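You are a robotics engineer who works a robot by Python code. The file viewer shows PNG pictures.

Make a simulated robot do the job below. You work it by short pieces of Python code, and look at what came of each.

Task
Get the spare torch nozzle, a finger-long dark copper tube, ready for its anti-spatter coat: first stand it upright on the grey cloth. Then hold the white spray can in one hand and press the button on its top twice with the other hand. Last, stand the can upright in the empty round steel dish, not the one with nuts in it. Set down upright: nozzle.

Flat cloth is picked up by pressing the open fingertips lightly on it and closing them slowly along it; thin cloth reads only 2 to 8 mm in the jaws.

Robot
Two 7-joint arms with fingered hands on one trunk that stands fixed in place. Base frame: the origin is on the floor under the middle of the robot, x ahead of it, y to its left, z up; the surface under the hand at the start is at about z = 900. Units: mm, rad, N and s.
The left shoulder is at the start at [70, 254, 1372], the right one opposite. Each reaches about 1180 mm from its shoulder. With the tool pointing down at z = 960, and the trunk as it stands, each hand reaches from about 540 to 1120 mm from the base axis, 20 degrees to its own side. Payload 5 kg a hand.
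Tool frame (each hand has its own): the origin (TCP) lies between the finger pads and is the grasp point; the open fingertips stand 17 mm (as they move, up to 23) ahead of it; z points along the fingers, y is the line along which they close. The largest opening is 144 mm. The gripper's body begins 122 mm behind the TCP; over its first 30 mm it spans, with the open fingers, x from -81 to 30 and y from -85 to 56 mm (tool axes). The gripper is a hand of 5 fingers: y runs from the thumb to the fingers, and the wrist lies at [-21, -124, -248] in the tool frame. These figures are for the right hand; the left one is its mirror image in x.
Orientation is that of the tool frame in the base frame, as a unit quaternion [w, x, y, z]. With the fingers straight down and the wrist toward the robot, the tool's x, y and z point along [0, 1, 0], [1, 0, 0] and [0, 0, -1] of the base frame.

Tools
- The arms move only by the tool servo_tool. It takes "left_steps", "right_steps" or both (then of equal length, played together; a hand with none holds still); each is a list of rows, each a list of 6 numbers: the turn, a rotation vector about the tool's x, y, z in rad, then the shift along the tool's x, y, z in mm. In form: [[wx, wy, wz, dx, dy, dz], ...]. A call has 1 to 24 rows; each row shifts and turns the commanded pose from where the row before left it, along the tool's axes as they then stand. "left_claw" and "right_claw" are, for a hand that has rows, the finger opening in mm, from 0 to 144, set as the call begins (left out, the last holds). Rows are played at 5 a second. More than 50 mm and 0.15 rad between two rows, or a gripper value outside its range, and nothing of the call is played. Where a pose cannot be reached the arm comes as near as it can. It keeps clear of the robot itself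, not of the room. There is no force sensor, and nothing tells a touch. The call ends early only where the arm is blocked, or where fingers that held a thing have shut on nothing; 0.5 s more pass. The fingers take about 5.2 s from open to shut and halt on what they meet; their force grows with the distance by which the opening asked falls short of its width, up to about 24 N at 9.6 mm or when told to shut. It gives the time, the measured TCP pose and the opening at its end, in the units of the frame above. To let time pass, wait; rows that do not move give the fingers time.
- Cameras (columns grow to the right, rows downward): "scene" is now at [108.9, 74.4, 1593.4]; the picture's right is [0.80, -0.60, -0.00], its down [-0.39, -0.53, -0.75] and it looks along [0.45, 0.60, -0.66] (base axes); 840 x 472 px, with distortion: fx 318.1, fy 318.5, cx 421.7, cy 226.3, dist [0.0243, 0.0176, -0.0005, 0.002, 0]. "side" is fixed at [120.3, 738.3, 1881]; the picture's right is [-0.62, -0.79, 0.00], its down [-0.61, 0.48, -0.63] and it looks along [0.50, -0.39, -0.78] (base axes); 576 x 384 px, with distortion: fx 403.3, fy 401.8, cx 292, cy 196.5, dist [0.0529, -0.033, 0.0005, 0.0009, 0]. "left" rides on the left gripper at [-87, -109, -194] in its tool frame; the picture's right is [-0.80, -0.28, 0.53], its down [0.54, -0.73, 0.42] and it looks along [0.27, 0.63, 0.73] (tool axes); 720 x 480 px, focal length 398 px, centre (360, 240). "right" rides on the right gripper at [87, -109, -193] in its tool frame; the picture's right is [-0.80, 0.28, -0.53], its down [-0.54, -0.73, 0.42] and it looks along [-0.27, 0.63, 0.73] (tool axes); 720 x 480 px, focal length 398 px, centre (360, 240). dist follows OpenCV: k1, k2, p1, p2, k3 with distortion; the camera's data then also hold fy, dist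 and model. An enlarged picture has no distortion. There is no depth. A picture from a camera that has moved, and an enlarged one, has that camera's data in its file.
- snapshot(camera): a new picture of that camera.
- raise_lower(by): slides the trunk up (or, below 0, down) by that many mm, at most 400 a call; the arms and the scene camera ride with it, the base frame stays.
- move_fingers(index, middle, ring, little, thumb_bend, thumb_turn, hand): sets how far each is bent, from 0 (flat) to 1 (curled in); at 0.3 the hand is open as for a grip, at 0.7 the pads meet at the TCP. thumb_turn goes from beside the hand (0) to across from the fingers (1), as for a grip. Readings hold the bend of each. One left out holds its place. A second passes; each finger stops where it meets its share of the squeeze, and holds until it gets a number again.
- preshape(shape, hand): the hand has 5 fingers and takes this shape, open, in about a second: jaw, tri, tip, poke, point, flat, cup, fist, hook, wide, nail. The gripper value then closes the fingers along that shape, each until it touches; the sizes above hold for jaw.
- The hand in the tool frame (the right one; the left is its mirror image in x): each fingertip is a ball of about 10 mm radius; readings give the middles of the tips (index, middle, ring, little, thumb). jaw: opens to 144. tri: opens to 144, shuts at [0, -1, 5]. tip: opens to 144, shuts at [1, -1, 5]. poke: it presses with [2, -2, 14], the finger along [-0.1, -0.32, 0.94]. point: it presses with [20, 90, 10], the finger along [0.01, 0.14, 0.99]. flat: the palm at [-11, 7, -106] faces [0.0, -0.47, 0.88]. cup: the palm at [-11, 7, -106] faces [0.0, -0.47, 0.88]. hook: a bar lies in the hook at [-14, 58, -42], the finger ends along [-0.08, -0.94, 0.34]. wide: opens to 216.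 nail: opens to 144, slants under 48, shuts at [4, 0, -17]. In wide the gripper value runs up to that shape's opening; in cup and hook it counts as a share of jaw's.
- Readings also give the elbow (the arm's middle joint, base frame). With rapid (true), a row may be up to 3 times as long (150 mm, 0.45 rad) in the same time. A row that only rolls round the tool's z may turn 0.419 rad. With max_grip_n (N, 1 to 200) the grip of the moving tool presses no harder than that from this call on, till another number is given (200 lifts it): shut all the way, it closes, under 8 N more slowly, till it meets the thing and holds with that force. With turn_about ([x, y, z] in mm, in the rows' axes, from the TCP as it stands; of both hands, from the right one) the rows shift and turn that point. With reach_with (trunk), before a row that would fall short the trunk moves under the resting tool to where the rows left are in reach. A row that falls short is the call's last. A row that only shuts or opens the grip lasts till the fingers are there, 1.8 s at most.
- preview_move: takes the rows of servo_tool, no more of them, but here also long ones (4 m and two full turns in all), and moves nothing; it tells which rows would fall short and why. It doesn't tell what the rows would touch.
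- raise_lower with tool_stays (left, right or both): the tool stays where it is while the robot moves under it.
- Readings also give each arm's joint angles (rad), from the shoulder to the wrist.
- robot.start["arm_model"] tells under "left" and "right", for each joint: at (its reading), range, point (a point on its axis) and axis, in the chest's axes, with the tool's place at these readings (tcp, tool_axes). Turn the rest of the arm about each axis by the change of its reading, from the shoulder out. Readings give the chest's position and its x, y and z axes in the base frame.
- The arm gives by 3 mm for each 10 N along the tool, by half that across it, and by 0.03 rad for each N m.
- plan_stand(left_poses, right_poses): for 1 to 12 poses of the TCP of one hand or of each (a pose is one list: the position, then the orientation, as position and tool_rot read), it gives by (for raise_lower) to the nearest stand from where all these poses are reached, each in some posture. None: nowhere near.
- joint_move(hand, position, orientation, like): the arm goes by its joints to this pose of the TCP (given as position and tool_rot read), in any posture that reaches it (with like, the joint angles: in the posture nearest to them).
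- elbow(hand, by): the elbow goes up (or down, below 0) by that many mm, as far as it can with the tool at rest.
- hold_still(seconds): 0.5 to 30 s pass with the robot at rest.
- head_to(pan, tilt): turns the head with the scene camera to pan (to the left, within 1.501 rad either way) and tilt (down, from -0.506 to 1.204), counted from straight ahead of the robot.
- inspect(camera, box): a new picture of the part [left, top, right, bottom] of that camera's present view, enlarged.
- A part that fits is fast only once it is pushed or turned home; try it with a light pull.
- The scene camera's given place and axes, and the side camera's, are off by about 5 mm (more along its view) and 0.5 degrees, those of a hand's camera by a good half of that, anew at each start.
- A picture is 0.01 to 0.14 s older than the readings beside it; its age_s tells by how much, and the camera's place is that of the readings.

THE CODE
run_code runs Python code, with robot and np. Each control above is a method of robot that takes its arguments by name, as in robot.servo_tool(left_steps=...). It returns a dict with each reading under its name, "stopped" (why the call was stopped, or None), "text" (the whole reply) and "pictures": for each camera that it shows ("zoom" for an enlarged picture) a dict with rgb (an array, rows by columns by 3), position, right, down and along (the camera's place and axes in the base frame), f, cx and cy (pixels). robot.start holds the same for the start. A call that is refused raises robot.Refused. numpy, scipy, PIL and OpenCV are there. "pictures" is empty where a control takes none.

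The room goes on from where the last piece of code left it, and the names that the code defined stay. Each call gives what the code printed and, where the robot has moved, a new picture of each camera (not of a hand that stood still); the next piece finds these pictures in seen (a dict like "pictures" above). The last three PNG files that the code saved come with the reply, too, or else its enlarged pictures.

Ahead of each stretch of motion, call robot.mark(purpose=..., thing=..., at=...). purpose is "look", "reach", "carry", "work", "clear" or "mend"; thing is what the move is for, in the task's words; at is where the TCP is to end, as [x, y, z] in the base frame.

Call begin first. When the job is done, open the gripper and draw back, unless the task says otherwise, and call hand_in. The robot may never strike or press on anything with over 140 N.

Request:
begin()

```text
The code runs in /workdir/runs/start0.
t: 0.0
left_position: [426.1, 578.0, 1352.6]
left_tool_rot: [-0.001, 0.707, 0.708, -0.001]
left_width: 143.5
left_shape: jaw
left_bend: [0.3, 0.3, 0.3, 0.3, 0.3, 0.97]
left_fingertips: [[-9.0, 80.8, 5.3], [16.1, 82.1, 6.3], [38.9, 82.4, 0.4], [60.2, 80.4, -25.5], [-0.2, -83.5, 2.5]]
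left_joint angles: [0.01, 1.218, 0.972, 2.203, 1.508, -1.977, 0.358]
left_elbow: [87.7, 702.3, 1236.2]
right_position: [690.0, 79.1, 1352.6]
right_tool_rot: [0.0, 0.707, 0.707, -0.001]
right_width: 143.8
right_shape: jaw
right_bend: [0.3, 0.3, 0.3, 0.3, 0.3, 0.97]
right_fingertips: [[9.2, 81.3, 4.4], [-15.3, 81.3, 6.1], [-39.0, 82.8, -0.3], [-60.3, 79.9, -26.0], [-0.3, -83.5, 3.0]]
right_joint angles: [1.538, 0.19, -1.007, 1.777, 0.925, -2.018, 1.237]
right_elbow: [534.9, -310.7, 1376.2]
trunk travel left (down, up): [-469.0, 471.0]
chest position: [6.2, 3.1, 1371.1]
chest axes: [[1.0, -0.0002, -0.0045], [0.0002, 1.0, -0.0029], [0.0045, 0.0029, 1.0]]
head pan, tilt: [0.934, 0.716]
at 0 s; pictures: scene, right, left, side
```

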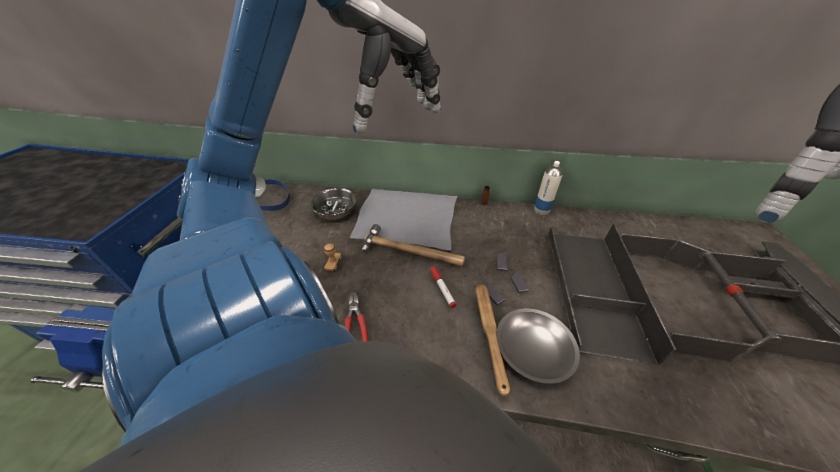

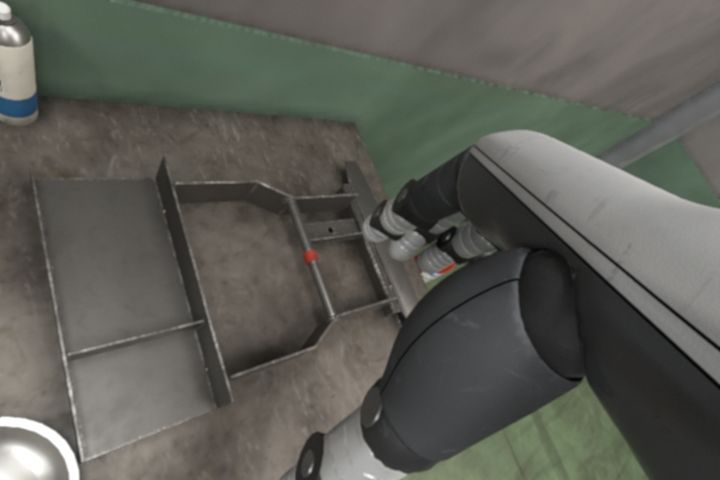

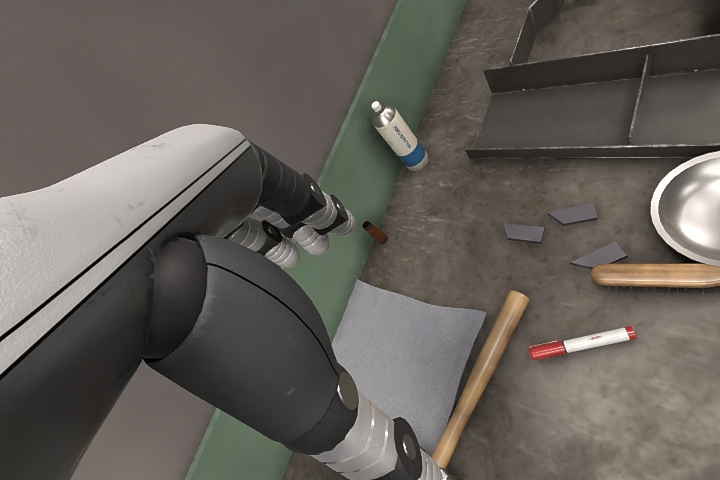

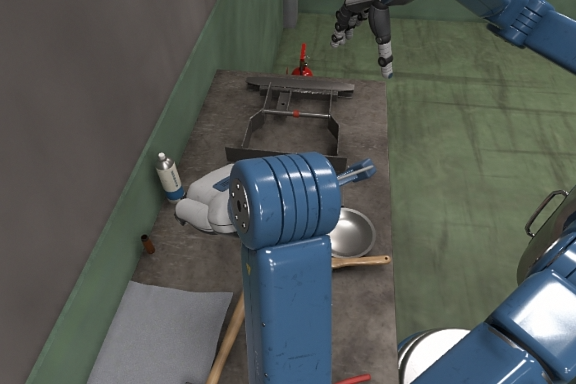

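```python
import cv2, json
from PIL import Image
S=robot.start
print(S.keys())
print(json.dumps(S['arm_model'],default=lambda o:np.asarray(o).tolist()))
for k,p in S['pictures'].items():
    print(k,{a:(b if a!='rgb' else b.shape) for a,b in p.items()})
def sv(p,n): Image.fromarray(p['rgb']).save(n)
z1=robot.inspect(camera='scene',box=[460,145,580,225])['pictures']['zoom']; sv(z1,'z1.png')
z2=robot.inspect(camera='left',box=[310,85,550,255])['pictures']['zoom']; sv(z2,'z2.png')
z3=robot.inspect(camera='side',box=[90,140,270,265])['pictures']['zoom']; sv(z3,'z3.png')
for p in (z1,z2,z3): print({a:(b if a!='rgb' else b.shape) for a,b in p.items()})
```

```text
dict_keys(['stopped', 'text', 't', 'left_position', 'left_tool_rot', 'left_width', 'left_shape', 'left_bend', 'left_fingertips', 'left_joint angles', 'left_elbow', 'right_position', 'right_tool_rot', 'right_width', 'right_shape', 'right_bend', 'right_fingertips', 'right_joint angles', 'right_elbow', 'trunk travel left (down, up)', 'chest position', 'chest axes', 'head pan, tilt', 'pictures', 'arm_model'])
{"left": {"at": [0.00977, 1.21737, 0.97215, 2.20226, 1.50849, -1.97676, 0.35744], "range": [[-1.15192, 2.96706], [-0.40143, 2.56563], [-2.56563, 2.56563], [0.03491, 2.51327], [-2.86234, 2.86234], [-2.00713, 2.00713], [-3.00197, 3.00197]], "point": [[63.9, 167.8, 1.2], [63.9, 249.8, 1.4], [64.5, 381.7, -46.8], [85.6, 699.3, -131.7], [158.4, 686.9, -9.7], [288.6, 591.2, 235.7], [322.0, 591.5, 192.0]], "axis": [[0.0, -1.0, -0.0029], [0.9999, 0.0, 0.0142], [-0.0049, -0.9392, 0.3434], [0.8335, -0.1936, -0.5175], [-0.4431, 0.3255, -0.8353], [-0.2777, -0.9358, -0.2174], [-0.6082, -0.004, 0.7938]], "slides": [false, false, false, false, false, false, false], "tcp": [414.9, 571.2, -11.7], "tool_axes": [[0.0, 1.0, 0.005], [1.0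, 0.0, 0.008], [0.008, 0.005, -1.0]]}, "right": {"at": [1.53746, 0.19024, -1.00758, 1.77622, 0.9252, -2.01795, 1.23744], "range": [[-1.15192, 2.96706], [-0.40143, 2.56563], [-2.56563, 2.56563], [0.03491, 2.51327], [-2.86234, 2.86234], [-2.00713, 2.00713], [-3.00197, 3.00197]], "point": [[63.9, -175.6, 0.2], [63.9, -257.6, 0.0], [201.7, -284.2, -4.1], [529.4, -317.0, 5.2], [560.5, -200.0, 80.7], [552.1, 49.6, 235.3], [585.5, 49.8, 191.7]], "axis": [[0.0, -1.0, -0.0029], [-0.0288, 0.0029, -0.9996], [0.9816, -0.189, -0.0288], [-0.0765, -0.5268, 0.8466], [-0.0286, 0.8499, 0.5262], [0.75, -0.3297, 0.5734], [0.6082, 0.0032, -0.7938]], "slides": [false, false, false, false, false, false, false], "tcp": [678.3, 71.9, -11.8], "tool_axes": [[0.0002, 1.0, 0.0041], [1.0, -0.0002, 0.008], [0.008, 0.0041, -1.0]]}}
scene {'position': array([ 108.9,   74.4, 1593.4]), 'right': array([ 0.8034, -0.5954, -0.0019]), 'down': array([-0.3941, -0.5294, -0.7513]), 'along': array([ 0.4463,  0.6044, -0.6599]), 'f': 318.1, 'cx': 421.7, 'cy': 226.3, 'fy': 318.5, 'dist': array([ 0.0243,  0.0176, -0.0005,  0.002 ,  0.    ]), 'model': 'radial', 'age_s': 0.096, 'rgb': (472, 840, 3)}
right {'position': array([ 581.5,  166.5, 1546.1]), 'right': array([ 0.2837, -0.7958,  0.5351]), 'down': array([-0.7268, -0.5425, -0.4214]), 'along': array([ 0.6255, -0.2694, -0.7322]), 'f': 397.7, 'cx': 360.0, 'cy': 240.0, 'age_s': 0.099, 'rgb': (480, 720, 3)}
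left {'position': array([ 318.4,  492.3, 1545. ]), 'right': array([-0.2832, -0.7966, -0.5339]), 'down': array([-0.7258,  0.5419, -0.4237]), 'along': array([ 0.6269,  0.2675, -0.7317]), 'f': 397.7, 'cx': 360.0, 'cy': 240.0, 'age_s': 0.102, 'rgb': (480, 720, 3)}
side {'position': array([ 120.3,  738.3, 1881. ]), 'right': array([-0.6171, -0.7869,  0.    ]), 'down': array([-0.6109,  0.4791, -0.6302]), 'along': array([ 0.4959, -0.3889, -0.7764]), 'f': 403.3, 'cx': 292.0, 'cy': 196.5, 'fy': 401.8, 'dist': array([ 0.0529, -0.033 ,  0.0005,  0.0009,  0.    ]), 'model': 'radial', 'age_s': 0.087, 'rgb': (384, 576, 3)}
{'position': array([ 108.9,   74.4, 1593.4]), 'right': array([ 0.8034, -0.5954, -0.0019]), 'down': array([-0.3941, -0.5294, -0.7513]), 'along': array([ 0.4463,  0.6044, -0.6599]), 'f': 1892.0, 'cx': -159.8, 'cy': 481.7, 'age_s': 0.096, 'rgb': (475, 840, 3)}
{'position': array([ 318.4,  492.3, 1545. ]), 'right': array([-0.2832, -0.7966, -0.5339]), 'down': array([-0.7258,  0.5419, -0.4237]), 'along': array([ 0.6269,  0.2675, -0.7317]), 'f': 1123.0, 'cx': 162.4, 'cy': 437.6, 'age_s': 0.102, 'rgb': (480, 720, 3)}
{'position': array([ 120.3,  738.3, 1881. ]), 'right': array([-0.6171, -0.7869,  0.    ]), 'down': array([-0.6109,  0.4791, -0.6302]), 'along': array([ 0.4959, -0.3889, -0.7764]), 'f': 1235.8, 'cx': 628.2, 'cy': 173.5, 'age_s': 0.087, 'rgb': (384, 576, 3)}
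at 0 s; pictures: z1.png, z2.png, z3.png
```

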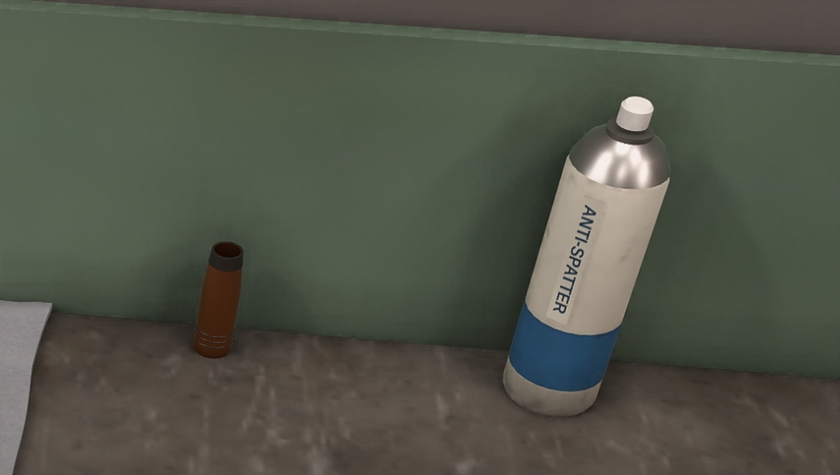

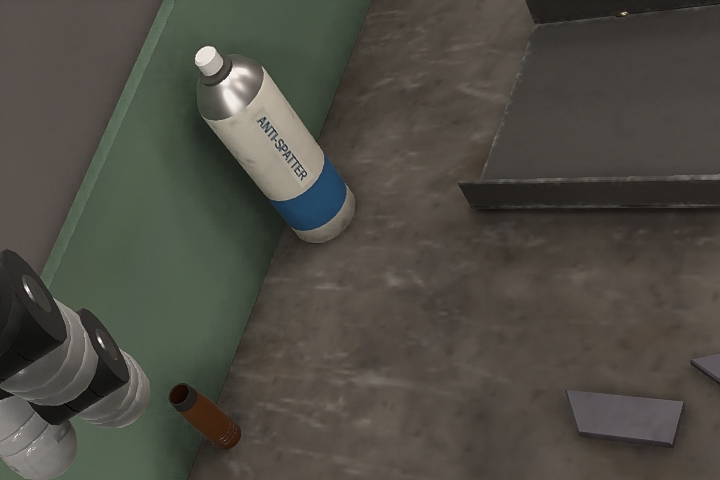

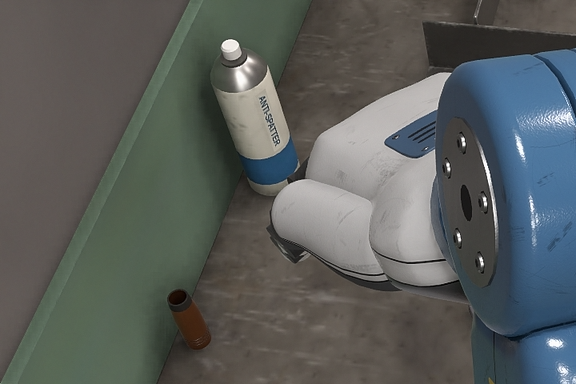

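```python
from scipy.spatial.transform import Rotation as Rot
np.set_printoptions(precision=3,suppress=True,linewidth=160)
def ray(p,u,v):
    if 'dist' in p and p['dist'] is not None:
        K=np.array([[p['f'],0,p['cx']],[0,p.get('fy',p['f']),p['cy']],[0,0,1]])
        x,y=cv2.undistortPoints(np.array([[[u,v]]],float),K,np.array(p['dist'],float))[0,0]
    else: x,y=(u-p['cx'])/p['f'],(v-p['cy'])/p['f']
    d=x*np.array(p['right'])+y*np.array(p['down'])+np.array(p['along'])
    return np.array(p['position'],float),d/np.linalg.norm(d)
def tri(*obs):
    A=np.zeros((3,3));b=np.zeros(3);rs=[ray(*o) for o in obs]
    for o,d in rs:
        M=np.eye(3)-np.outer(d,d);A+=M;b+=M@o
    X=np.linalg.solve(A,b)
    return X,[round(float(np.linalg.norm(np.cross(X-o,d))),1) for o,d in rs]
def onz(p,u,v,z=900):
    o,d=ray(p,u,v);return o+d*(z-o[2])/d[2]
def proj(p,X):
    X=np.atleast_2d(X)-p['position']
    c=np.stack([X@p['right'],X@p['down'],X@p['along']],1)
    if 'dist' in p:
        K=np.array([[p['f'],0,p['cx']],[0,p.get('fy',p['f']),p['cy']],[0,0,1]])
        return cv2.projectPoints(c,np.zeros(3),np.zeros(3),K,np.array(p['dist'],float))[0][:,0]
    return np.stack([c[:,0]/c[:,2]*p['f']+p['cx'],c[:,1]/c[:,2]*p['f']+p['cy']],1)
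P0=S['pictures']
print('nozzle top',tri((z1,227.5,249.5),(z2,180,394),(z3,177,297)))
print('button top',tri((z1,637.5,104),(z2,205.5,56),(z3,230,46)))
print('nozzle bottom',onz(z1,212,348),onz(z2,230,437),onz(z3,200,339))
print('can bottom',onz(z1,550,388),onz(z2,324,212),onz(z3,273,172))
print('wall bottom',[onz(z1,*a) for a in [(55,313),(400,342),(830,378)]],[onz(z2,*a) for a in [(190,478),(372,2)]],[onz(z3,*a) for a in [(158,380),(310,5)]])
z4=robot.inspect(camera='scene',box=[460,270,640,400])['pictures']['zoom']; sv(z4,'z1.png')
z5=robot.inspect(camera='scene',box=[300,165,500,285])['pictures']['zoom']; sv(z5,'z2.png')
z6=robot.inspect(camera='side',box=[300,190,420,280])['pictures']['zoom']; sv(z6,'z3.png')
```

```text
nozzle top (array([839.26 , 679.907, 965.385]), [1.2, 0.3, 0.9])
button top (array([ 968.641,  531.722, 1085.383]), [0.5, 1.0, 0.6])
nozzle bottom [830.673 673.729 900.   ] [833.851 677.501 900.   ] [835.892 678.947 900.   ]
can bottom [962.262 527.374 900.   ] [971.017 531.537 900.   ] [972.77  531.755 900.   ]
wall bottom [array([778.363, 757.14 , 900.   ]), array([926.219, 610.018, 900.   ]), array([1102.707,  434.611,  900.   ])] [array([822.331, 719.233, 900.   ]), array([1145.753,  403.937,  900.   ])] [array([819.708, 727.795, 900.   ]), array([1168.952,  380.822,  900.   ])]
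at 0 s; pictures: z1.png, z2.png, z3.png
```

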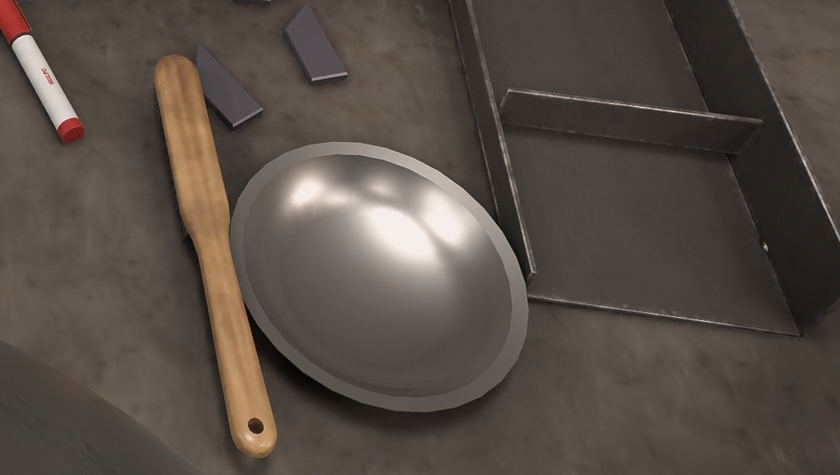

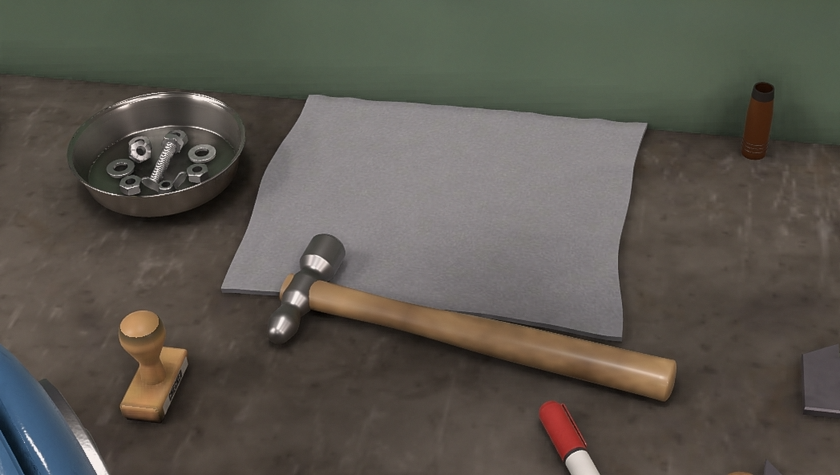

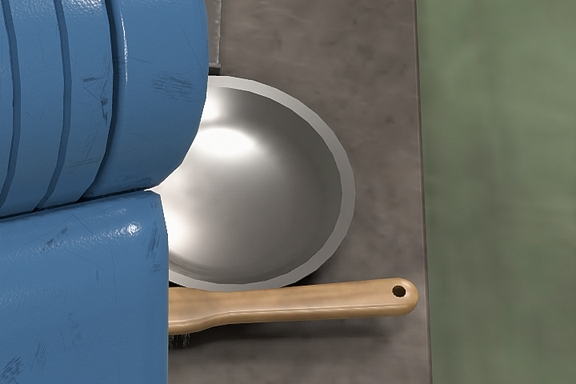

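```python
z7=robot.inspect(camera='left',box=[540,130,720,310])['pictures']['zoom']; sv(z7,'z1.png')
z8=robot.inspect(camera='left',box=[320,200,560,400])['pictures']['zoom']; sv(z8,'z2.png')
z9=robot.inspect(camera='right',box=[0,0,240,160])['pictures']['zoom']; sv(z9,'z3.png')
```

```text
at 0 s; pictures: z1.png, z2.png, z3.png
```

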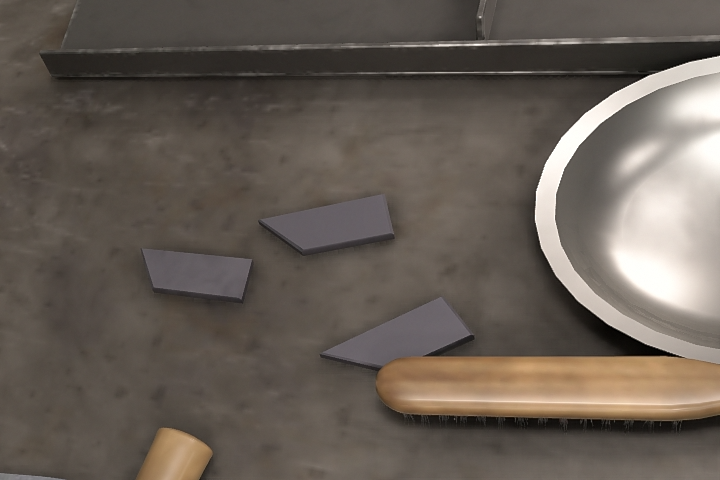

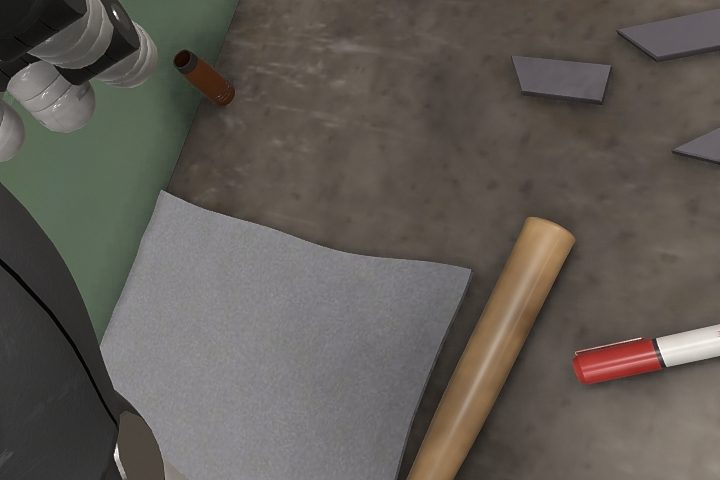

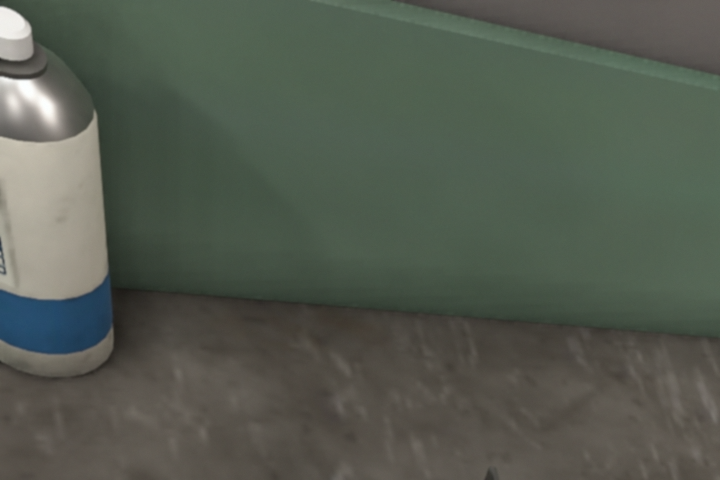

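```python
from scipy.optimize import least_squares
print('cloth far right',tri((z5,647,123),(z8,161.5,190),(P0['side'],131,281)))
print('cloth near right',tri((z5,622,336),(z8,471,269),(P0['side'],233,292)))
print('plate corners',tri((z4,307,4),(z7,258,220)),tri((z4,347,72),(z7,385,194)),tri((z4,262,109),(z7,441,297)),tri((z4,200,46),(z7,320,354)))
print('brush hole',tri((z4,256,426),(z6,399,291)))
print('button',tri((z1,637.5,104),(z2,205.5,56),(z3,230,46),(z9,7,20)))
def plane(p,a,b):
    o,d1=ray(p,*a);_,d2=ray(p,*b);n=np.cross(d1,d2);n/=np.linalg.norm(n);return o,n
def fitline(obs,x0):
    def f(x):
        th,n,z=x;N=np.array([np.cos(th),np.sin(th),0]);U=np.array([np.sin(th),-np.cos(th),0]);r=[]
        for p,u,v in obs:
            o,d=ray(p,u,v);m=np.cross(d,U);m/=np.linalg.norm(m);r.append((N*n+[0,0,z]-o)@m)
        return r
    s=least_squares(f,x0);return s.x,s.fun
print('wall top front',fitline([(z1,2,8),(z1,838,64),(z2,174,2),(z2,52,280),(z3,204,1),(z3,12,381),(z9,325,3),(z9,718,88)],[.79,1100,1050]))
print('bench back edge',fitline([(z1,55,313),(z1,830,378),(z2,190,478),(z2,372,2),(z3,158,380),(z3,310,5),(z9,116,288),(z9,718,336)],[.79,1100,900]))
rim=[(z4,u,v) for u,v in [(340,141),(231,235),(246,306),(300,369),(415,411),(500,381),(528,305),(505,235),(436,170),(270,160)]]+[(z6,u,v) for u,v in [(220,75),(300,99),(355,195),(335,250),(255,288)]]+[(z7,u,v) for u,v in [(535,215),(575,122),(700,60),(560,282),(650,345)]]
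def f(x):
    return [np.linalg.norm(onz(p,u,v,x[2])[:2]-x[:2])-x[3] for p,u,v in rim]
s=least_squares(f,[550,260,930,90]);print('dish',s.x,s.fun)
print('cloth',[onz(z5,*a,900) for a in [(309,95),(647,123),(622,336),(221,289)]])
print('hammer',[onz(z5,*a,915) for a in [(325,245),(280,335),(670,380)]])
```

```text
cloth far right (array([780.748, 762.908, 904.228]), [0.6, 1.4, 0.8])
cloth near right (array([585.8  , 567.749, 900.51 ]), [1.7, 1.1, 1.8])
plate corners (array([685.976, 395.216, 898.079]), [1.6, 1.6]) (array([653.726, 331.781, 903.577]), [1.0, 1.0]) (array([582.314, 347.789, 899.927]), [1.4, 1.4]) (array([589.85 , 416.388, 896.261]), [1.0, 1.0])
brush hole (array([402.007, 194.917, 928.373]), [0.8, 0.8])
button (array([ 964.512,  531.343, 1087.051]), [1.8, 2.0, 1.4, 3.4])
wall top front (array([   0.772, 1100.938, 1095.698]), array([-1.207,  1.74 ,  3.961,  0.001,  0.437, -0.397, -2.876, -1.643]))
bench back edge (array([   0.784, 1099.855,  888.735]), array([ 0.86 ,  2.052, -0.515,  4.588,  0.088,  2.242, -4.314, -4.851]))
dish [537.451 218.709 921.066  88.181] [ 0.248  0.895  2.395  2.19   1.049  0.14  -0.825 -0.712 -1.413  1.677 -0.708 -0.402 -1.757 -0.908 -2.753 -0.477  1.616  2.383 -0.825 -1.814]
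cloth [array([553.586, 995.273, 900.   ]), array([784.068, 766.428, 900.   ]), array([584.328, 568.426, 900.   ]), array([360.965, 800.143, 900.   ])]
hammer [array([447.412, 780.994, 915.   ]), array([368.069, 712.294, 915.   ]), array([572.951, 502.97 , 915.   ])]
at 0 s; pictures: none, as the robot has not moved
```

```python
from scipy.spatial.transform import Slerp
from scipy.interpolate import CubicSpline, PchipInterpolator
Z=np.array([0,0,1.]);N=np.array([1,1,0])/2**.5;U=np.array([1,-1,0])/2**.5
def q2R(q): return Rot.from_quat([q[1],q[2],q[3],q[0]]).as_matrix()
def R2q(R): q=Rot.from_matrix(R).as_quat();return [q[3],q[0],q[1],q[2]]
def pose(r,h): return np.array(r[h+'_position'],float),q2R(r[h+'_tool_rot'])
def unz(X): X=np.array(X);return np.array([X@U,X@N,X[2]])
def RL(psi,dip):
    psi,dip=np.radians([psi,dip]);z=np.array([np.cos(psi)*np.cos(dip),np.sin(psi)*np.cos(dip),-np.sin(dip)]);y=np.array([-np.sin(psi),np.cos(psi),0]);return np.stack([np.cross(y,z),y,z],1)
def path(way,v=40,w=0.13,nmin=2,ramp=2.0):
    # smooth path through waypoints [(p,R),...]
    P=np.array([a[0] for a in way]);Rs=Rot.from_matrix([a[1] for a in way])
    d=[max(np.linalg.norm(P[i+1]-P[i])/v,(Rs[i].inv()*Rs[i+1]).magnitude()/w,1e-3) for i in range(len(way)-1)]
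    t=np.r_[0,np.cumsum(d)];cp=PchipInterpolator(t,P);sl=Slerp(t,Rs)
    tt=np.linspace(0,t[-1],600);pp=cp(tt);rr=sl(tt)
    c=np.r_[0,np.cumsum(np.maximum(np.maximum(np.linalg.norm(np.diff(pp,axis=0),axis=1)/v,(rr[:-1].inv()*rr[1:]).magnitude()/w),1e-9))]
    n=nmin
    while True:
        k=np.arange(n);sp=np.minimum(1,np.minimum((k+1)/(ramp+1),(n-k)/(ramp+1)))
        if sp.sum()>=c[-1]: break
        n+=1
    s=np.r_[0,np.cumsum(sp)]/sp.sum()*c[-1];ts=np.clip(np.interp(s,c,tt),0,t[-1])
    return [(cp(a),sl(a).as_matrix()) for a in ts]
def rows(ps):
    return [[float(x) for x in np.r_[Rot.from_matrix(a[1].T@b[1]).as_rotvec(),a[1].T@(b[0]-a[0])]] for a,b in zip(ps[:-1],ps[1:])]
last=S
def show(r,hs=('left',)):
    print('t',r['t'],'stopped',r['stopped'])
    for h in hs:
        for k in ('position','tool_rot','width','bend','fingertips','joint angles','elbow'): print(' ',h,k,r[h+'_'+k])
noz=np.array([838.5,679.5,945.]);Rn=RL(45,50)
pre=noz-Rn[:,2]*110
p0,R0=pose(S,'left')
ps=path([(p0,R0),(pre,Rn)],v=45,w=0.14);print(len(ps))
print(robot.preview_move(left_steps=rows(ps))['text'])
can=np.array([968,531.5,1020.]);Rc=RL(35,10)
cl=-70*U+940*N+950*Z;print(cl)
seq=[(p0,R0),(pre,Rn),(noz,Rn),(cl,RL(45,50)),(cl-Rn[:,2]*90,Rn),(can-Rc[:,2]*100,Rc),(can,Rc),(np.array([640,380,1080.]),RL(-30,10)),(np.array([537,219,1025.]),RL(-55,10))]
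print(robot.preview_move(left_steps=rows(seq))['text'])
# frame heights
za=robot.inspect(camera='scene',box=[535,210,715,330])['pictures']['zoom']; sv(za,'z1.png')
zb=robot.inspect(camera='left',box=[450,0,720,180])['pictures']['zoom']; sv(zb,'z2.png')
zc=robot.inspect(camera='right',box=[0,130,330,350])['pictures']['zoom']; sv(zc,'z3.png')
```

```text
21
every row is in reach
left fingertips at the last pose, as now bent (base frame): [[739.0, 693.0, 1034.0], [725.0, 681.0, 1017.0], [709.0, 666.0, 1007.0], [688.0, 640.0, 1012.0], [849.0, 571.0, 1030.0]]
[615.183 714.178 950.   ]
every row is in reach
left fingertips at the last pose, as now bent (base frame): [[607.0, 259.0, 1034.0], [606.0, 263.0, 1010.0], [601.0, 271.0, 988.0], [582.0, 294.0, 971.0], [471.0, 168.0, 1025.0]]
at 0 s; pictures: scene, side, z1.png, z2.png, z3.png
```

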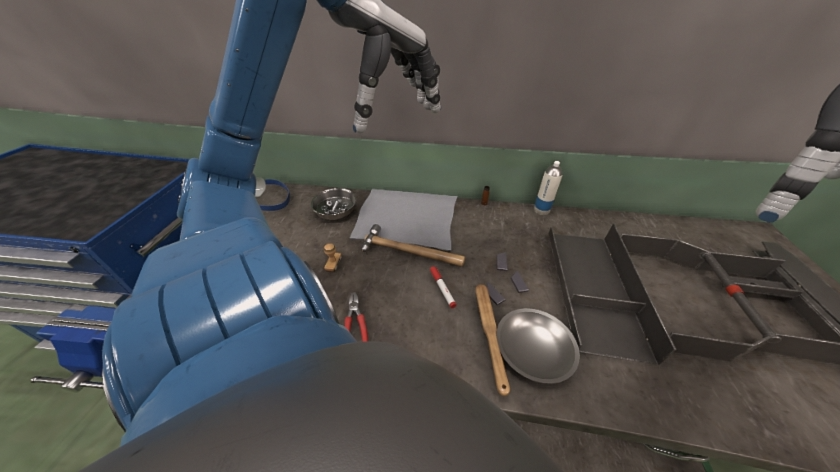

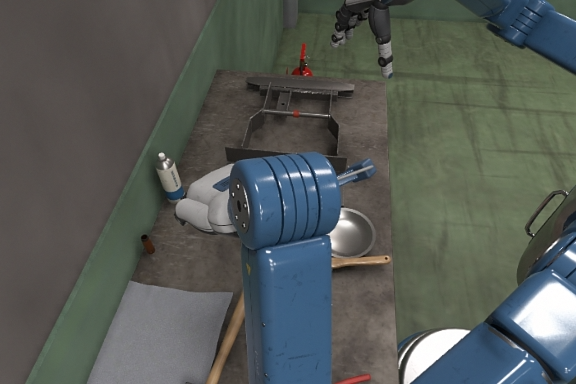

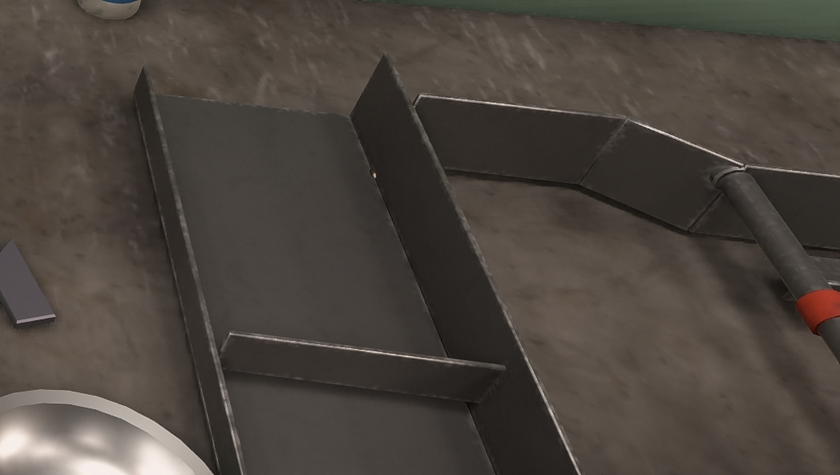

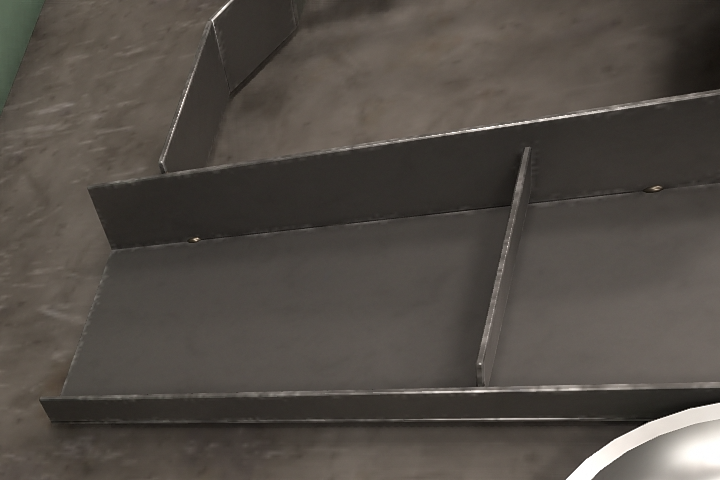

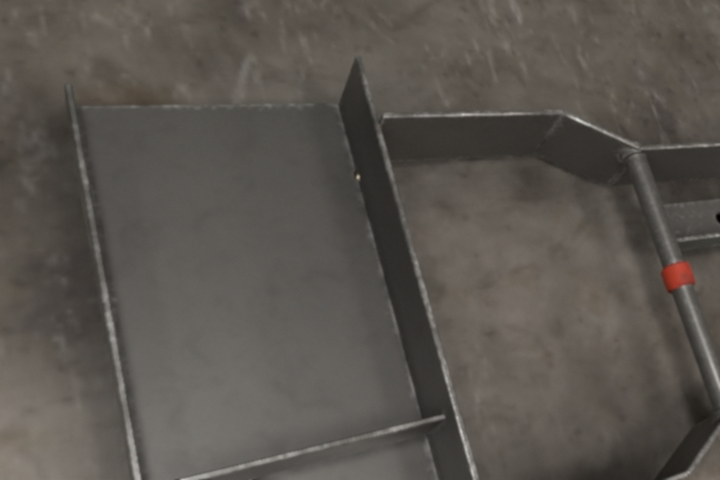

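```python
for o in [((za,144,67),(zb,39,399),(zc,68,85)),((za,386,53),(zb,88,187),(zc,357,58)),((za,374,175),(zb,195,240),(zc,358,177))]:
    X,e=tri(*o);print(X,unz(X),e)
robot.mark(purpose='reach',thing='spare torch nozzle',at=[float(a) for a in noz])
r=robot.preshape(shape='tip',hand='left');show(r)
cmd={'left':(p0,R0),'right':pose(S,'right')}
def go(h,way,claw=None,v=40,w=0.13,ramp=2.0,pad=0,**kw):
    global last
    ps=path([cmd[h]]+way,v=v,w=w,ramp=ramp);rw=rows(ps)+[[0.]*6]*pad
    assert len(rw)<=24,len(rw)
    a={h+'_steps':rw};a.update(kw)
    if claw is not None:a[h+'_claw']=claw
    last=r=robot.servo_tool(**a);cmd[h]=ps[-1]
    p,R=pose(r,h);show(r,(h,));print('  rows',len(rw),'err',p-cmd[h][0],Rot.from_matrix(R@cmd[h][1].T).as_rotvec())
    return r
r1=go('left',[(pre,Rn)],claw=60,v=45,w=0.14)
print(r1['pictures'].keys())
```

```text
[876.115 438.304 934.521] [309.58  929.435 934.521] [2.5, 5.8, 4.5]
[994.455 320.153 968.356] [476.803 929.568 968.356] [2.2, 6.5, 6.1]
[946.228 276.04  904.035] [473.894 864.274 904.035] [2.5, 6.8, 5.8]
t 0.9 stopped None
  left position [425.6, 579.7, 1352.8]
  left tool_rot [0.0, 0.706, 0.708, -0.001]
  left width 140.0
  left bend [0.32, 0.9, 0.93, 0.93, 0.31, 0.97]
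  left fingertips [[-1.4, 75.9, 6.6], [12.9, -5.8, -59.6], [37.0, -10.2, -75.5], [51.5, -13.2, -80.6], [-0.2, -83.5, 2.5]]
  left joint angles [0.01, 1.218, 0.972, 2.201, 1.508, -1.977, 0.358]
  left elbow [93.3, 704.7, 1237.7]
t 6.1 stopped None
  left position [789.9, 629.3, 1030.9]
  left tool_rot [0.317, -0.357, 0.869, 0.132]
  left width 59.3
  left bend [0.53, 0.93, 0.95, 0.96, 0.54, 1.0]
  left fingertips [[0.3, 39.3, 5.3], [11.8, -4.9, -67.4], [34.7, -9.6, -78.4], [51.5, -12.3, -88.1], [-0.6, -40.4, 4.2]]
  left joint angles [0.627, 0.471, -0.204, 1.484, -0.463, -2.009, 2.279]
  left elbow [345.7, 460.5, 1052.3]
  rows 20 err [ 1.397 -0.203  1.635] [ 0.004  0.    -0.005]
dict_keys([])
at 6 s; pictures: scene, left, side
```

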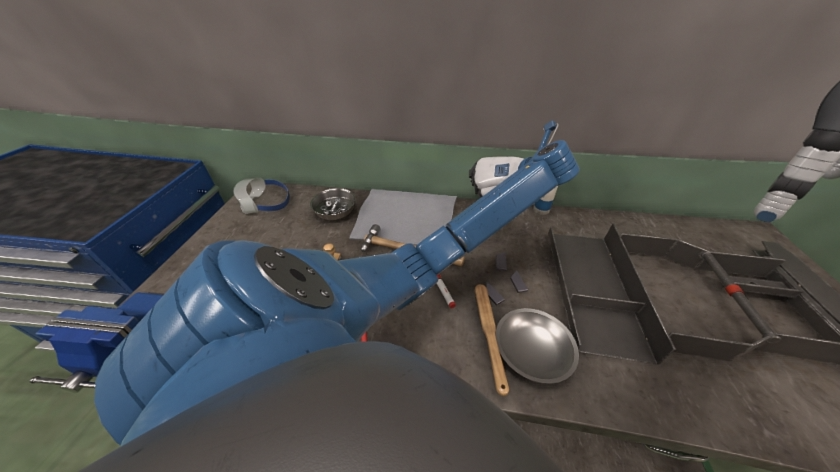

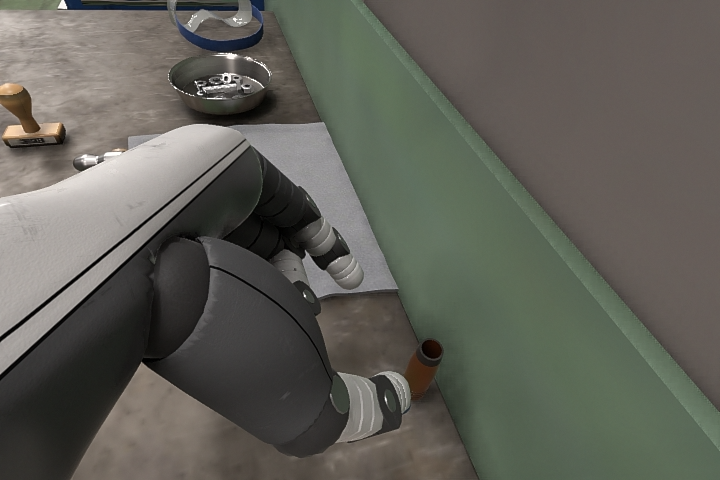

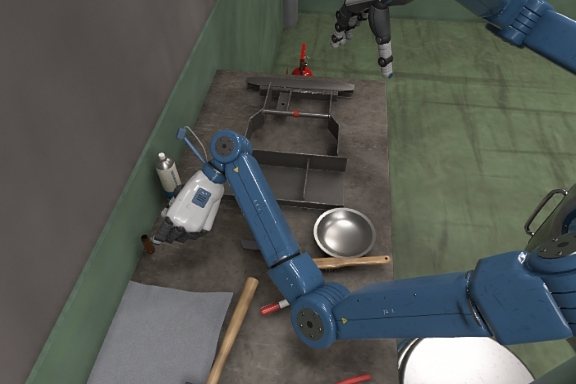

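```python
from PIL import ImageDraw
P1=dict(seen)
def tips(r,h):
    p,R=pose(r,h);return p+np.array(r[h+'_fingertips'])@R.T
def ov(p,n,balls=(),pts=(),lines=()):
    im=Image.fromarray(p['rgb']).copy();d=ImageDraw.Draw(im)
    for X,rad in balls:
        a=X-p['position'];a/=np.linalg.norm(a);e1=np.cross(a,[.3,.5,.8]);e1/=np.linalg.norm(e1);e2=np.cross(a,e1)
        t=np.linspace(0,2*np.pi,40)[:,None];q=proj(p,X+rad*(np.cos(t)*e1+np.sin(t)*e2));d.line([tuple(a) for a in q],fill=(255,0,0))
    for X in pts:
        u,v=proj(p,X)[0];d.line([u-5,v,u+5,v],fill=(0,255,255));d.line([u,v-5,u,v+5],fill=(0,255,255))
    for L in lines: d.line([tuple(a) for a in proj(p,L)],fill=(255,255,0))
    im.save(n)
def circ(c,r,ax=Z):
    e1=np.cross(ax,[1,.1,0]);e1/=np.linalg.norm(e1);e2=np.cross(ax,e1);t=np.linspace(0,2*np.pi,48)[:,None];return np.array(c)+r*(np.cos(t)*e1+np.sin(t)*e2)
T=tips(r1,'left')
y1=robot.inspect(camera='left',box=[290,245,530,425])['pictures']['zoom']; ov(y1,'z1.png',[(T[0],10),(T[4],10)],[[839,680,965.4]])
y2=robot.inspect(camera='left',box=[360,325,480,405])['pictures']['zoom']; sv(y2,'z2.png')
y3=robot.inspect(camera='side',box=[115,205,211,269])['pictures']['zoom']; ov(y3,'z3.png',[(T[0],10),(T[4],10)],[[839,680,965.4]])
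```

```text
at 6 s; pictures: z1.png, z2.png, z3.png
```

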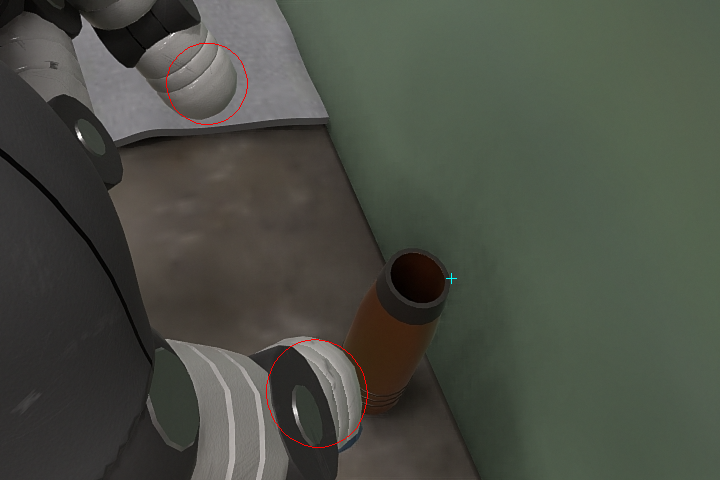

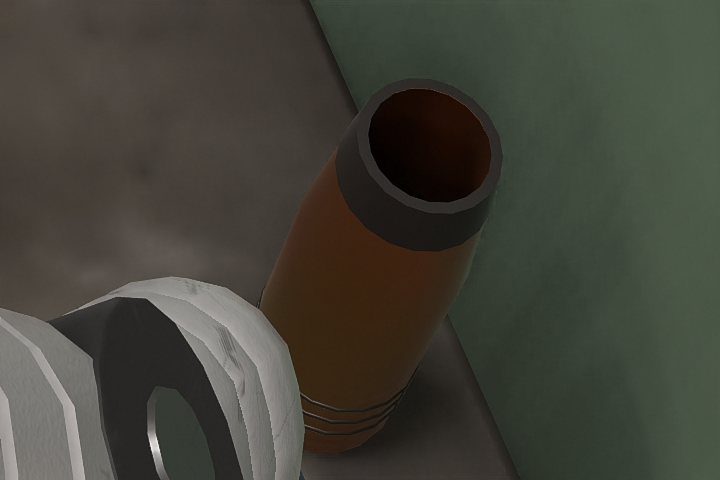

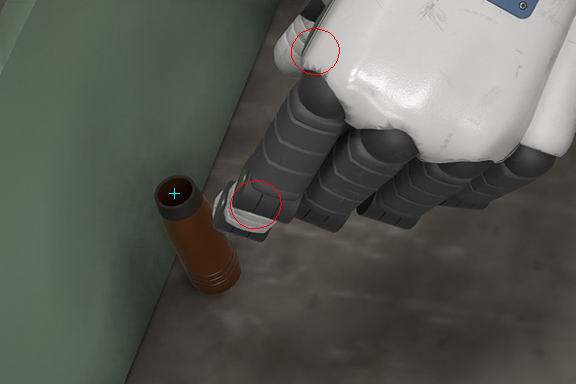

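```python
OBS={
'noz':[('scene',z1,227.5,249.5),('left',z2,180,394),('side',z3,177,297),('left',y2,429.5,145.5),('side',y3,174.5,191.5)],
'but':[('scene',z1,637.5,104),('left',z2,205.5,56),('side',z3,230,46),('right',z9,7,20)],
'c1':[('scene',z5,647,123),('left',z8,161.5,190),('left',y1,328,118)],
'c2':[('scene',z5,622,336),('left',z8,471,269),('side',P0['side'],233,292)],
'c3':[('scene',z5,309,95),('left',P1['left'],324.5,122.5)],
'p1':[('scene',z4,307,4),('left',z7,258,220)],'p2':[('scene',z4,347,72),('left',z7,385,194)],'p3':[('scene',z4,262,109),('left',z7,441,297)],'p4':[('scene',z4,200,46),('left',z7,320,354)],
'bh':[('scene',z4,256,426),('side',z6,399,291)],
'f1':[('scene',za,144,67),('left',zb,39,399),('right',zc,68,85)],
'f2':[('scene',za,386,53),('left',zb,88,187),('right',zc,357,58),('side',z3,423,21)],
'f3':[('scene',za,374,175),('left',zb,195,240),('right',zc,358,177)],
'f4':[('scene',za,625,119),('left',zb,212,20),('right',zc,562,113)],
'f5':[('scene',za,504,367),('left',zb,528,147),('right',zc,444,417)],
}
KN=[('left',y1,199,82,T[0],1.0),('left',y1,308,394,T[4],1.0),('side',y3,237,207,T[0],1.5),('side',y3,298,50,T[4],1.5)]
CAMS=['scene','side','left','right']
def corr(p,e):
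    B=np.stack([p['right'],p['down'],p['along']],1);B2=B@Rot.from_rotvec(e[3:]).as_matrix()
    q=dict(p);q['position']=p['position']+B@e[:3];q['right'],q['down'],q['along']=B2.T;return q
def BA():
    global E,PT
    names=list(OBS);X0=[tri(*[o[1:] for o in OBS[n]])[0] for n in names]
    sig=np.array([[4,4,7,.007,.007,.007]]*2+[[2.2,2.2,4,.004,.004,.004]]*2)
    def res(p,u,v,X,mm):
        d=np.linalg.norm(X-p['position']);return (proj(p,X)[0]-[u,v])/np.hypot(1.0,mm*p['f']/d)
    def f(x):
        e=dict(zip(CAMS,x[:24].reshape(4,6)*sig));r=[x[:24]]
        for n,X in zip(names,x[24:].reshape(-1,3)):
            for c,p,u,v in OBS[n]: r.append(res(corr(p,e[c]),u,v,X,0.6))
        for c,p,u,v,X,mm in KN: r.append(res(corr(p,e[c]),u,v,X,mm))
        return np.concatenate(r)
    s=least_squares(f,np.r_[np.zeros(24),np.ravel(X0)],loss='soft_l1',f_scale=2)
    E=dict(zip(CAMS,s.x[:24].reshape(4,6)*sig));PT=dict(zip(names,s.x[24:].reshape(-1,3)))
    sd=np.sqrt(np.diag(np.linalg.inv(s.jac.T@s.jac)))[24:].reshape(-1,3)
    print('rms',np.sqrt(np.mean(s.fun[24:]**2)),'max',np.abs(s.fun[24:]).max())
    for c in CAMS: print(c,E[c])
    for n,d in zip(names,sd): print(n,PT[n],unz(PT[n]),d)
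BA()
C=lambda c,p:corr(p,E[c])
print('wall top',fitline([(C('scene',z1),2,8),(C('scene',z1),838,64),(C('left',z2),174,2),(C('left',z2),52,280),(C('side',z3),204,1),(C('side',z3),12,381),(C('right',z9),325,3),(C('right',z9),718,88),(C('left',P1['left']),352,2),(C('left',P1['left']),718,436)],[.79,1100,1050]))
print('back edge',fitline([(C('scene',z1),55,313),(C('scene',z1),830,378),(C('left',z2),190,478),(C('left',z2),372,2),(C('side',z3),158,380),(C('side',z3),310,5),(C('right',z9),116,288),(C('right',z9),718,336),(C('left',y2),308,0),(C('left',y2),521,479)],[.79,1100,900]))
```

```text
rms 0.37659231033381607 max 1.1740649915778143
scene [-2.633  0.618  2.306 -0.     0.003  0.001]
side [ 1.605 -1.025  0.375 -0.001  0.005 -0.001]
left [ 0.985 -0.462 -0.871 -0.     0.005  0.007]
right [-0.283 -1.074  5.094  0.006  0.004 -0.003]
noz [832.409 673.632 969.184] [ 112.273 1064.932  969.184] [0.778 0.853 1.727]
but [ 961.744  526.566 1087.831] [ 307.717 1052.394 1087.831] [2.168 1.174 2.104]
c1 [779.206 759.107 904.546] [  14.212 1087.751  904.546] [0.719 1.328 2.188]
c2 [580.009 563.246 905.816] [ 11.853 808.403 905.816] [1.61  1.223 3.184]
c3 [552.399 988.471 903.082] [-308.35  1089.56   903.082] [1.5   2.875 2.545]
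p1 [679.238 392.264 903.265] [202.921 757.667 903.265] [1.982 1.074 3.262]
p2 [646.881 329.611 908.788] [224.344 690.484 908.788] [1.896 1.193 3.23 ]
p3 [576.548 345.82  904.864] [163.149 652.212 904.864] [1.708 1.194 3.248]
p4 [584.458 413.804 900.916] [120.67  705.878 900.916] [1.719 1.098 3.3  ]
bh [396.014 193.923 937.963] [142.9   417.149 937.963] [2.178 1.928 4.521]
f1 [878.263 435.97  931.394] [312.748 929.303 931.394] [2.278 1.135 2.98 ]
f2 [995.065 317.358 967.28 ] [479.212 928.023 967.28 ] [2.558 1.338 2.856]
f3 [947.863 273.384 901.573] [476.929 863.552 901.573] [2.735 1.385 3.359]
f4 [1054.141  176.424  973.84 ] [620.64  870.141 973.84 ] [3.394 1.819 3.337]
f5 [800.747 126.6   949.407] [476.694 655.733 949.407] [2.182 1.765 3.066]
wall top (array([   0.783, 1089.794, 1099.679]), array([-0.724,  0.223, -0.422, -1.115, -1.957,  1.481, -0.459,  0.951, -0.797,  2.782]))
back edge (array([   0.788, 1087.533,  897.23 ]), array([ 0.238,  0.297, -1.262, -1.269,  0.009, -0.482,  0.193,  1.185,  0.572,  0.571]))
at 6 s; pictures: none, as the robot has not moved
```

```python
AM=S['arm_model']
def fk(h,q,r=None):
    r=r or last;m=AM[h];R=np.eye(3);t=np.zeros(3);pts=[]
    for i in range(7):
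        a=np.array(m['axis'][i]);a=a/np.linalg.norm(a);c=np.array(m['point'][i]);pts.append(R@c+t)
        Ri=Rot.from_rotvec(a*(q[i]-m['at'][i])).as_matrix();t=R@(c-Ri@c)+t;R=R@Ri
    A=np.array(r['chest axes']).T;o=np.array(r['chest position'])
    return A@(R@np.array(m['tcp'])+t)+o,A@R@np.array(m['tool_axes']).T,np.array(pts)@A.T+o
print(fk('left',r1['left_joint angles']),r1['chest position'],r1['chest axes'])
def ik(h,p,R,q0,ez=None):
    lo,hi=np.array(AM[h]['range']).T;q0=np.clip(q0,lo+1e-3,hi-1e-3)
    def f(q):
        a,B,pt=fk(h,q);return np.r_[a-p,300*Rot.from_matrix(B@R.T).as_rotvec(),(q-q0)*0.5,0 if ez is None else 0.1*(pt[3][2]-ez)]
    s=least_squares(f,q0,bounds=(lo,hi));return s.x,fk(h,s.x)[2][3],np.linalg.norm(s.fun[:6])
q=np.array(r1['left_joint angles'])
g=np.r_[PT['noz'][:2],942.];noz=g-Rn[:,2]*5
cl=-90*U+975*N+950*Z
for nm,p,R in [('pre',pre,Rn),('noz',noz,Rn),('cloth',cl,Rn),('cloth35',cl,RL(35,50)),('can',can,Rc),('spray',np.array([640,380,1080.]),RL(-30,10)),('dish',np.array([537,219,1025.]),RL(-55,10))]:
    for ez in (None,1100,1180): print(nm,ez,*ik('left',p,R,q,ez))
```

```text
(array([ 783.957,  627.441, 1037.445]), array([[-0.542, -0.703,  0.461],
       [-0.535,  0.711,  0.456],
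       [-0.648,  0.   , -0.761]]), array([[  71.324,  170.596, 1372.291],
       [  71.355,  252.596, 1372.342],
       [ 144.541,  316.434, 1270.9  ],
       [ 345.279,  458.852, 1051.928],
       [ 483.946,  455.884, 1085.109],
       [ 745.412,  414.397, 1212.58 ],
       [ 742.308,  457.977, 1179.166]])) [7.4, 2.8, 1371.8] [[1.0, -0.0001, -0.0061], [0.0001, 1.0, -0.0019], [0.0061, 0.0019, 1.0]]
pre None [ 0.634  0.464 -0.204  1.453 -0.462 -1.996  2.288] [ 348.44   455.831 1052.717] 4.6424693975783816e-05
pre 1100 [ 0.642  0.492 -0.242  1.452 -0.416 -2.007  2.319] [ 347.422  466.536 1058.882] 0.6578693139345134
pre 1180 [ 0.645  0.502 -0.254  1.449 -0.401 -2.007  2.33 ] [ 347.192  470.064 1061.115] 2.014150736565095
noz None [ 0.676  0.435 -0.207  1.159 -0.453 -1.766  2.396] [ 365.076  443.619 1060.125] 0.0006288721323985892
noz 1100 [ 0.743  0.592 -0.512  1.159 -0.151 -1.82   2.573] [ 362.811  499.671 1099.856] 0.0008295906417136944
noz 1180 [ 0.956  0.763 -1.034  1.159  0.288 -1.802  2.836] [ 374.833  554.309 1179.693] 0.0015740201344061643
cloth None [ 0.182  0.606  0.098  1.718 -0.346 -1.85   2.279] [ 174.54   522.217 1002.344] 0.0008649675587232108
cloth 1100 [ 0.212  0.93  -0.232  1.718  0.045 -1.903  2.642] [ 164.705  623.137 1099.904] 0.0010293925599240905
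cloth 1180 [ 0.373  1.126 -0.571  1.718  0.3   -1.864  2.879] [ 178.228  667.03  1179.837] 0.0009880306157086325
cloth35 None [ 0.087  0.635  0.151  1.793 -0.268 -1.723  2.19 ] [ 137.85   534.651 1003.201] 0.001167445734576118
cloth35 1100 [ 0.081  0.948 -0.123  1.793  0.039 -1.762  2.53 ] [ 127.972  630.514 1099.926] 0.001272701195339477
cloth35 1180 [ 0.192  1.153 -0.406  1.793  0.246 -1.729  2.759] [ 141.388  674.842 1179.885] 0.0010325447840386142
can None [ 0.764  0.262 -0.472  0.944 -0.926 -1.473  3.002] [ 409.151  358.679 1064.312] 0.0031627078832717013
can 1100 [ 0.767  0.265 -0.479  0.944 -0.919 -1.476  3.002] [ 409.528  359.805 1065.117] 0.5316851280628786
can 1180 [ 0.771  0.272 -0.494  0.945 -0.903 -1.483  3.002] [ 410.373  362.294 1066.931] 1.7244843834216605
spray None [-0.396  0.742  0.036  2.326 -0.371 -0.687  2.525] [ -29.549  570.246 1041.943] 0.0027692829005090194
spray 1100 [-0.392  0.933 -0.068  2.326 -0.508 -0.775  2.802] [  -3.889  627.291 1099.973] 0.002971702479989802
spray 1180 [-0.353  1.095 -0.186  2.327 -0.584 -0.866  3.002] [  27.197  665.724 1154.135] 0.5541622162245488
dish None [-0.552  0.772 -0.115  2.369 -0.486 -0.327  2.526] [ -76.938  576.367 1066.678] 0.0031620246745853653
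dish 1100 [-0.52   0.905 -0.207  2.369 -0.747 -0.411  2.853] [ -45.812  616.36  1099.958] 0.004094530510784415
dish 1180 [-0.481  0.997 -0.284  2.372 -0.847 -0.484  3.002] [ -20.687  640.487 1124.729] 1.2176610849980114
at 6 s; pictures: none, as the robot has not moved
```

```python
cmd['left']=pose(r1,'left')
robot.mark(purpose='reach',thing='spare torch nozzle',at=[float(a) for a in noz])
r2=go('left',[(noz,Rn)],claw=42,v=22)
T2=tips(r2,'left')
x1=robot.inspect(camera='left',box=[270,240,510,420])['pictures']['zoom']; ov(C('left',x1),'z1.png',[(T2[0],10),(T2[4],10)],[PT['noz']],[circ(g,11.5),np.array([T2[0],T2[4]])])
x2=robot.inspect(camera='side',box=[115,205,211,269])['pictures']['zoom']; ov(C('side',x2),'z2.png',[(T2[0],10),(T2[4],10)],[PT['noz']])
print(unz(T2[0]),unz(T2[4]),unz(g))
```

```text
t 8.0 stopped None
  left position [829.9, 669.9, 946.7]
  left tool_rot [0.317, -0.363, 0.867, 0.129]
  left width 40.4
  left bend [0.58, 0.93, 0.95, 0.96, 0.59, 1.0]
  left fingertips [[0.4, 31.1, 5.7], [12.2, -6.5, -66.2], [34.4, -10.0, -78.5], [51.5, -12.3, -88.1], [0.1, -31.9, 5.4]]
  left joint angles [0.661, 0.438, -0.199, 1.201, -0.454, -1.789, 2.391]
  left elbow [358.5, 446.8, 1054.0]
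  rows 7 err [-0.237 -1.459  0.87 ] [-0.004 -0.005  0.005]
[  82.05  1063.713  941.877] [ 145.045 1064.082  942.706] [ 112.273 1064.932  942.   ]
at 8 s; pictures: scene, left, side, z1.png, z2.png
```

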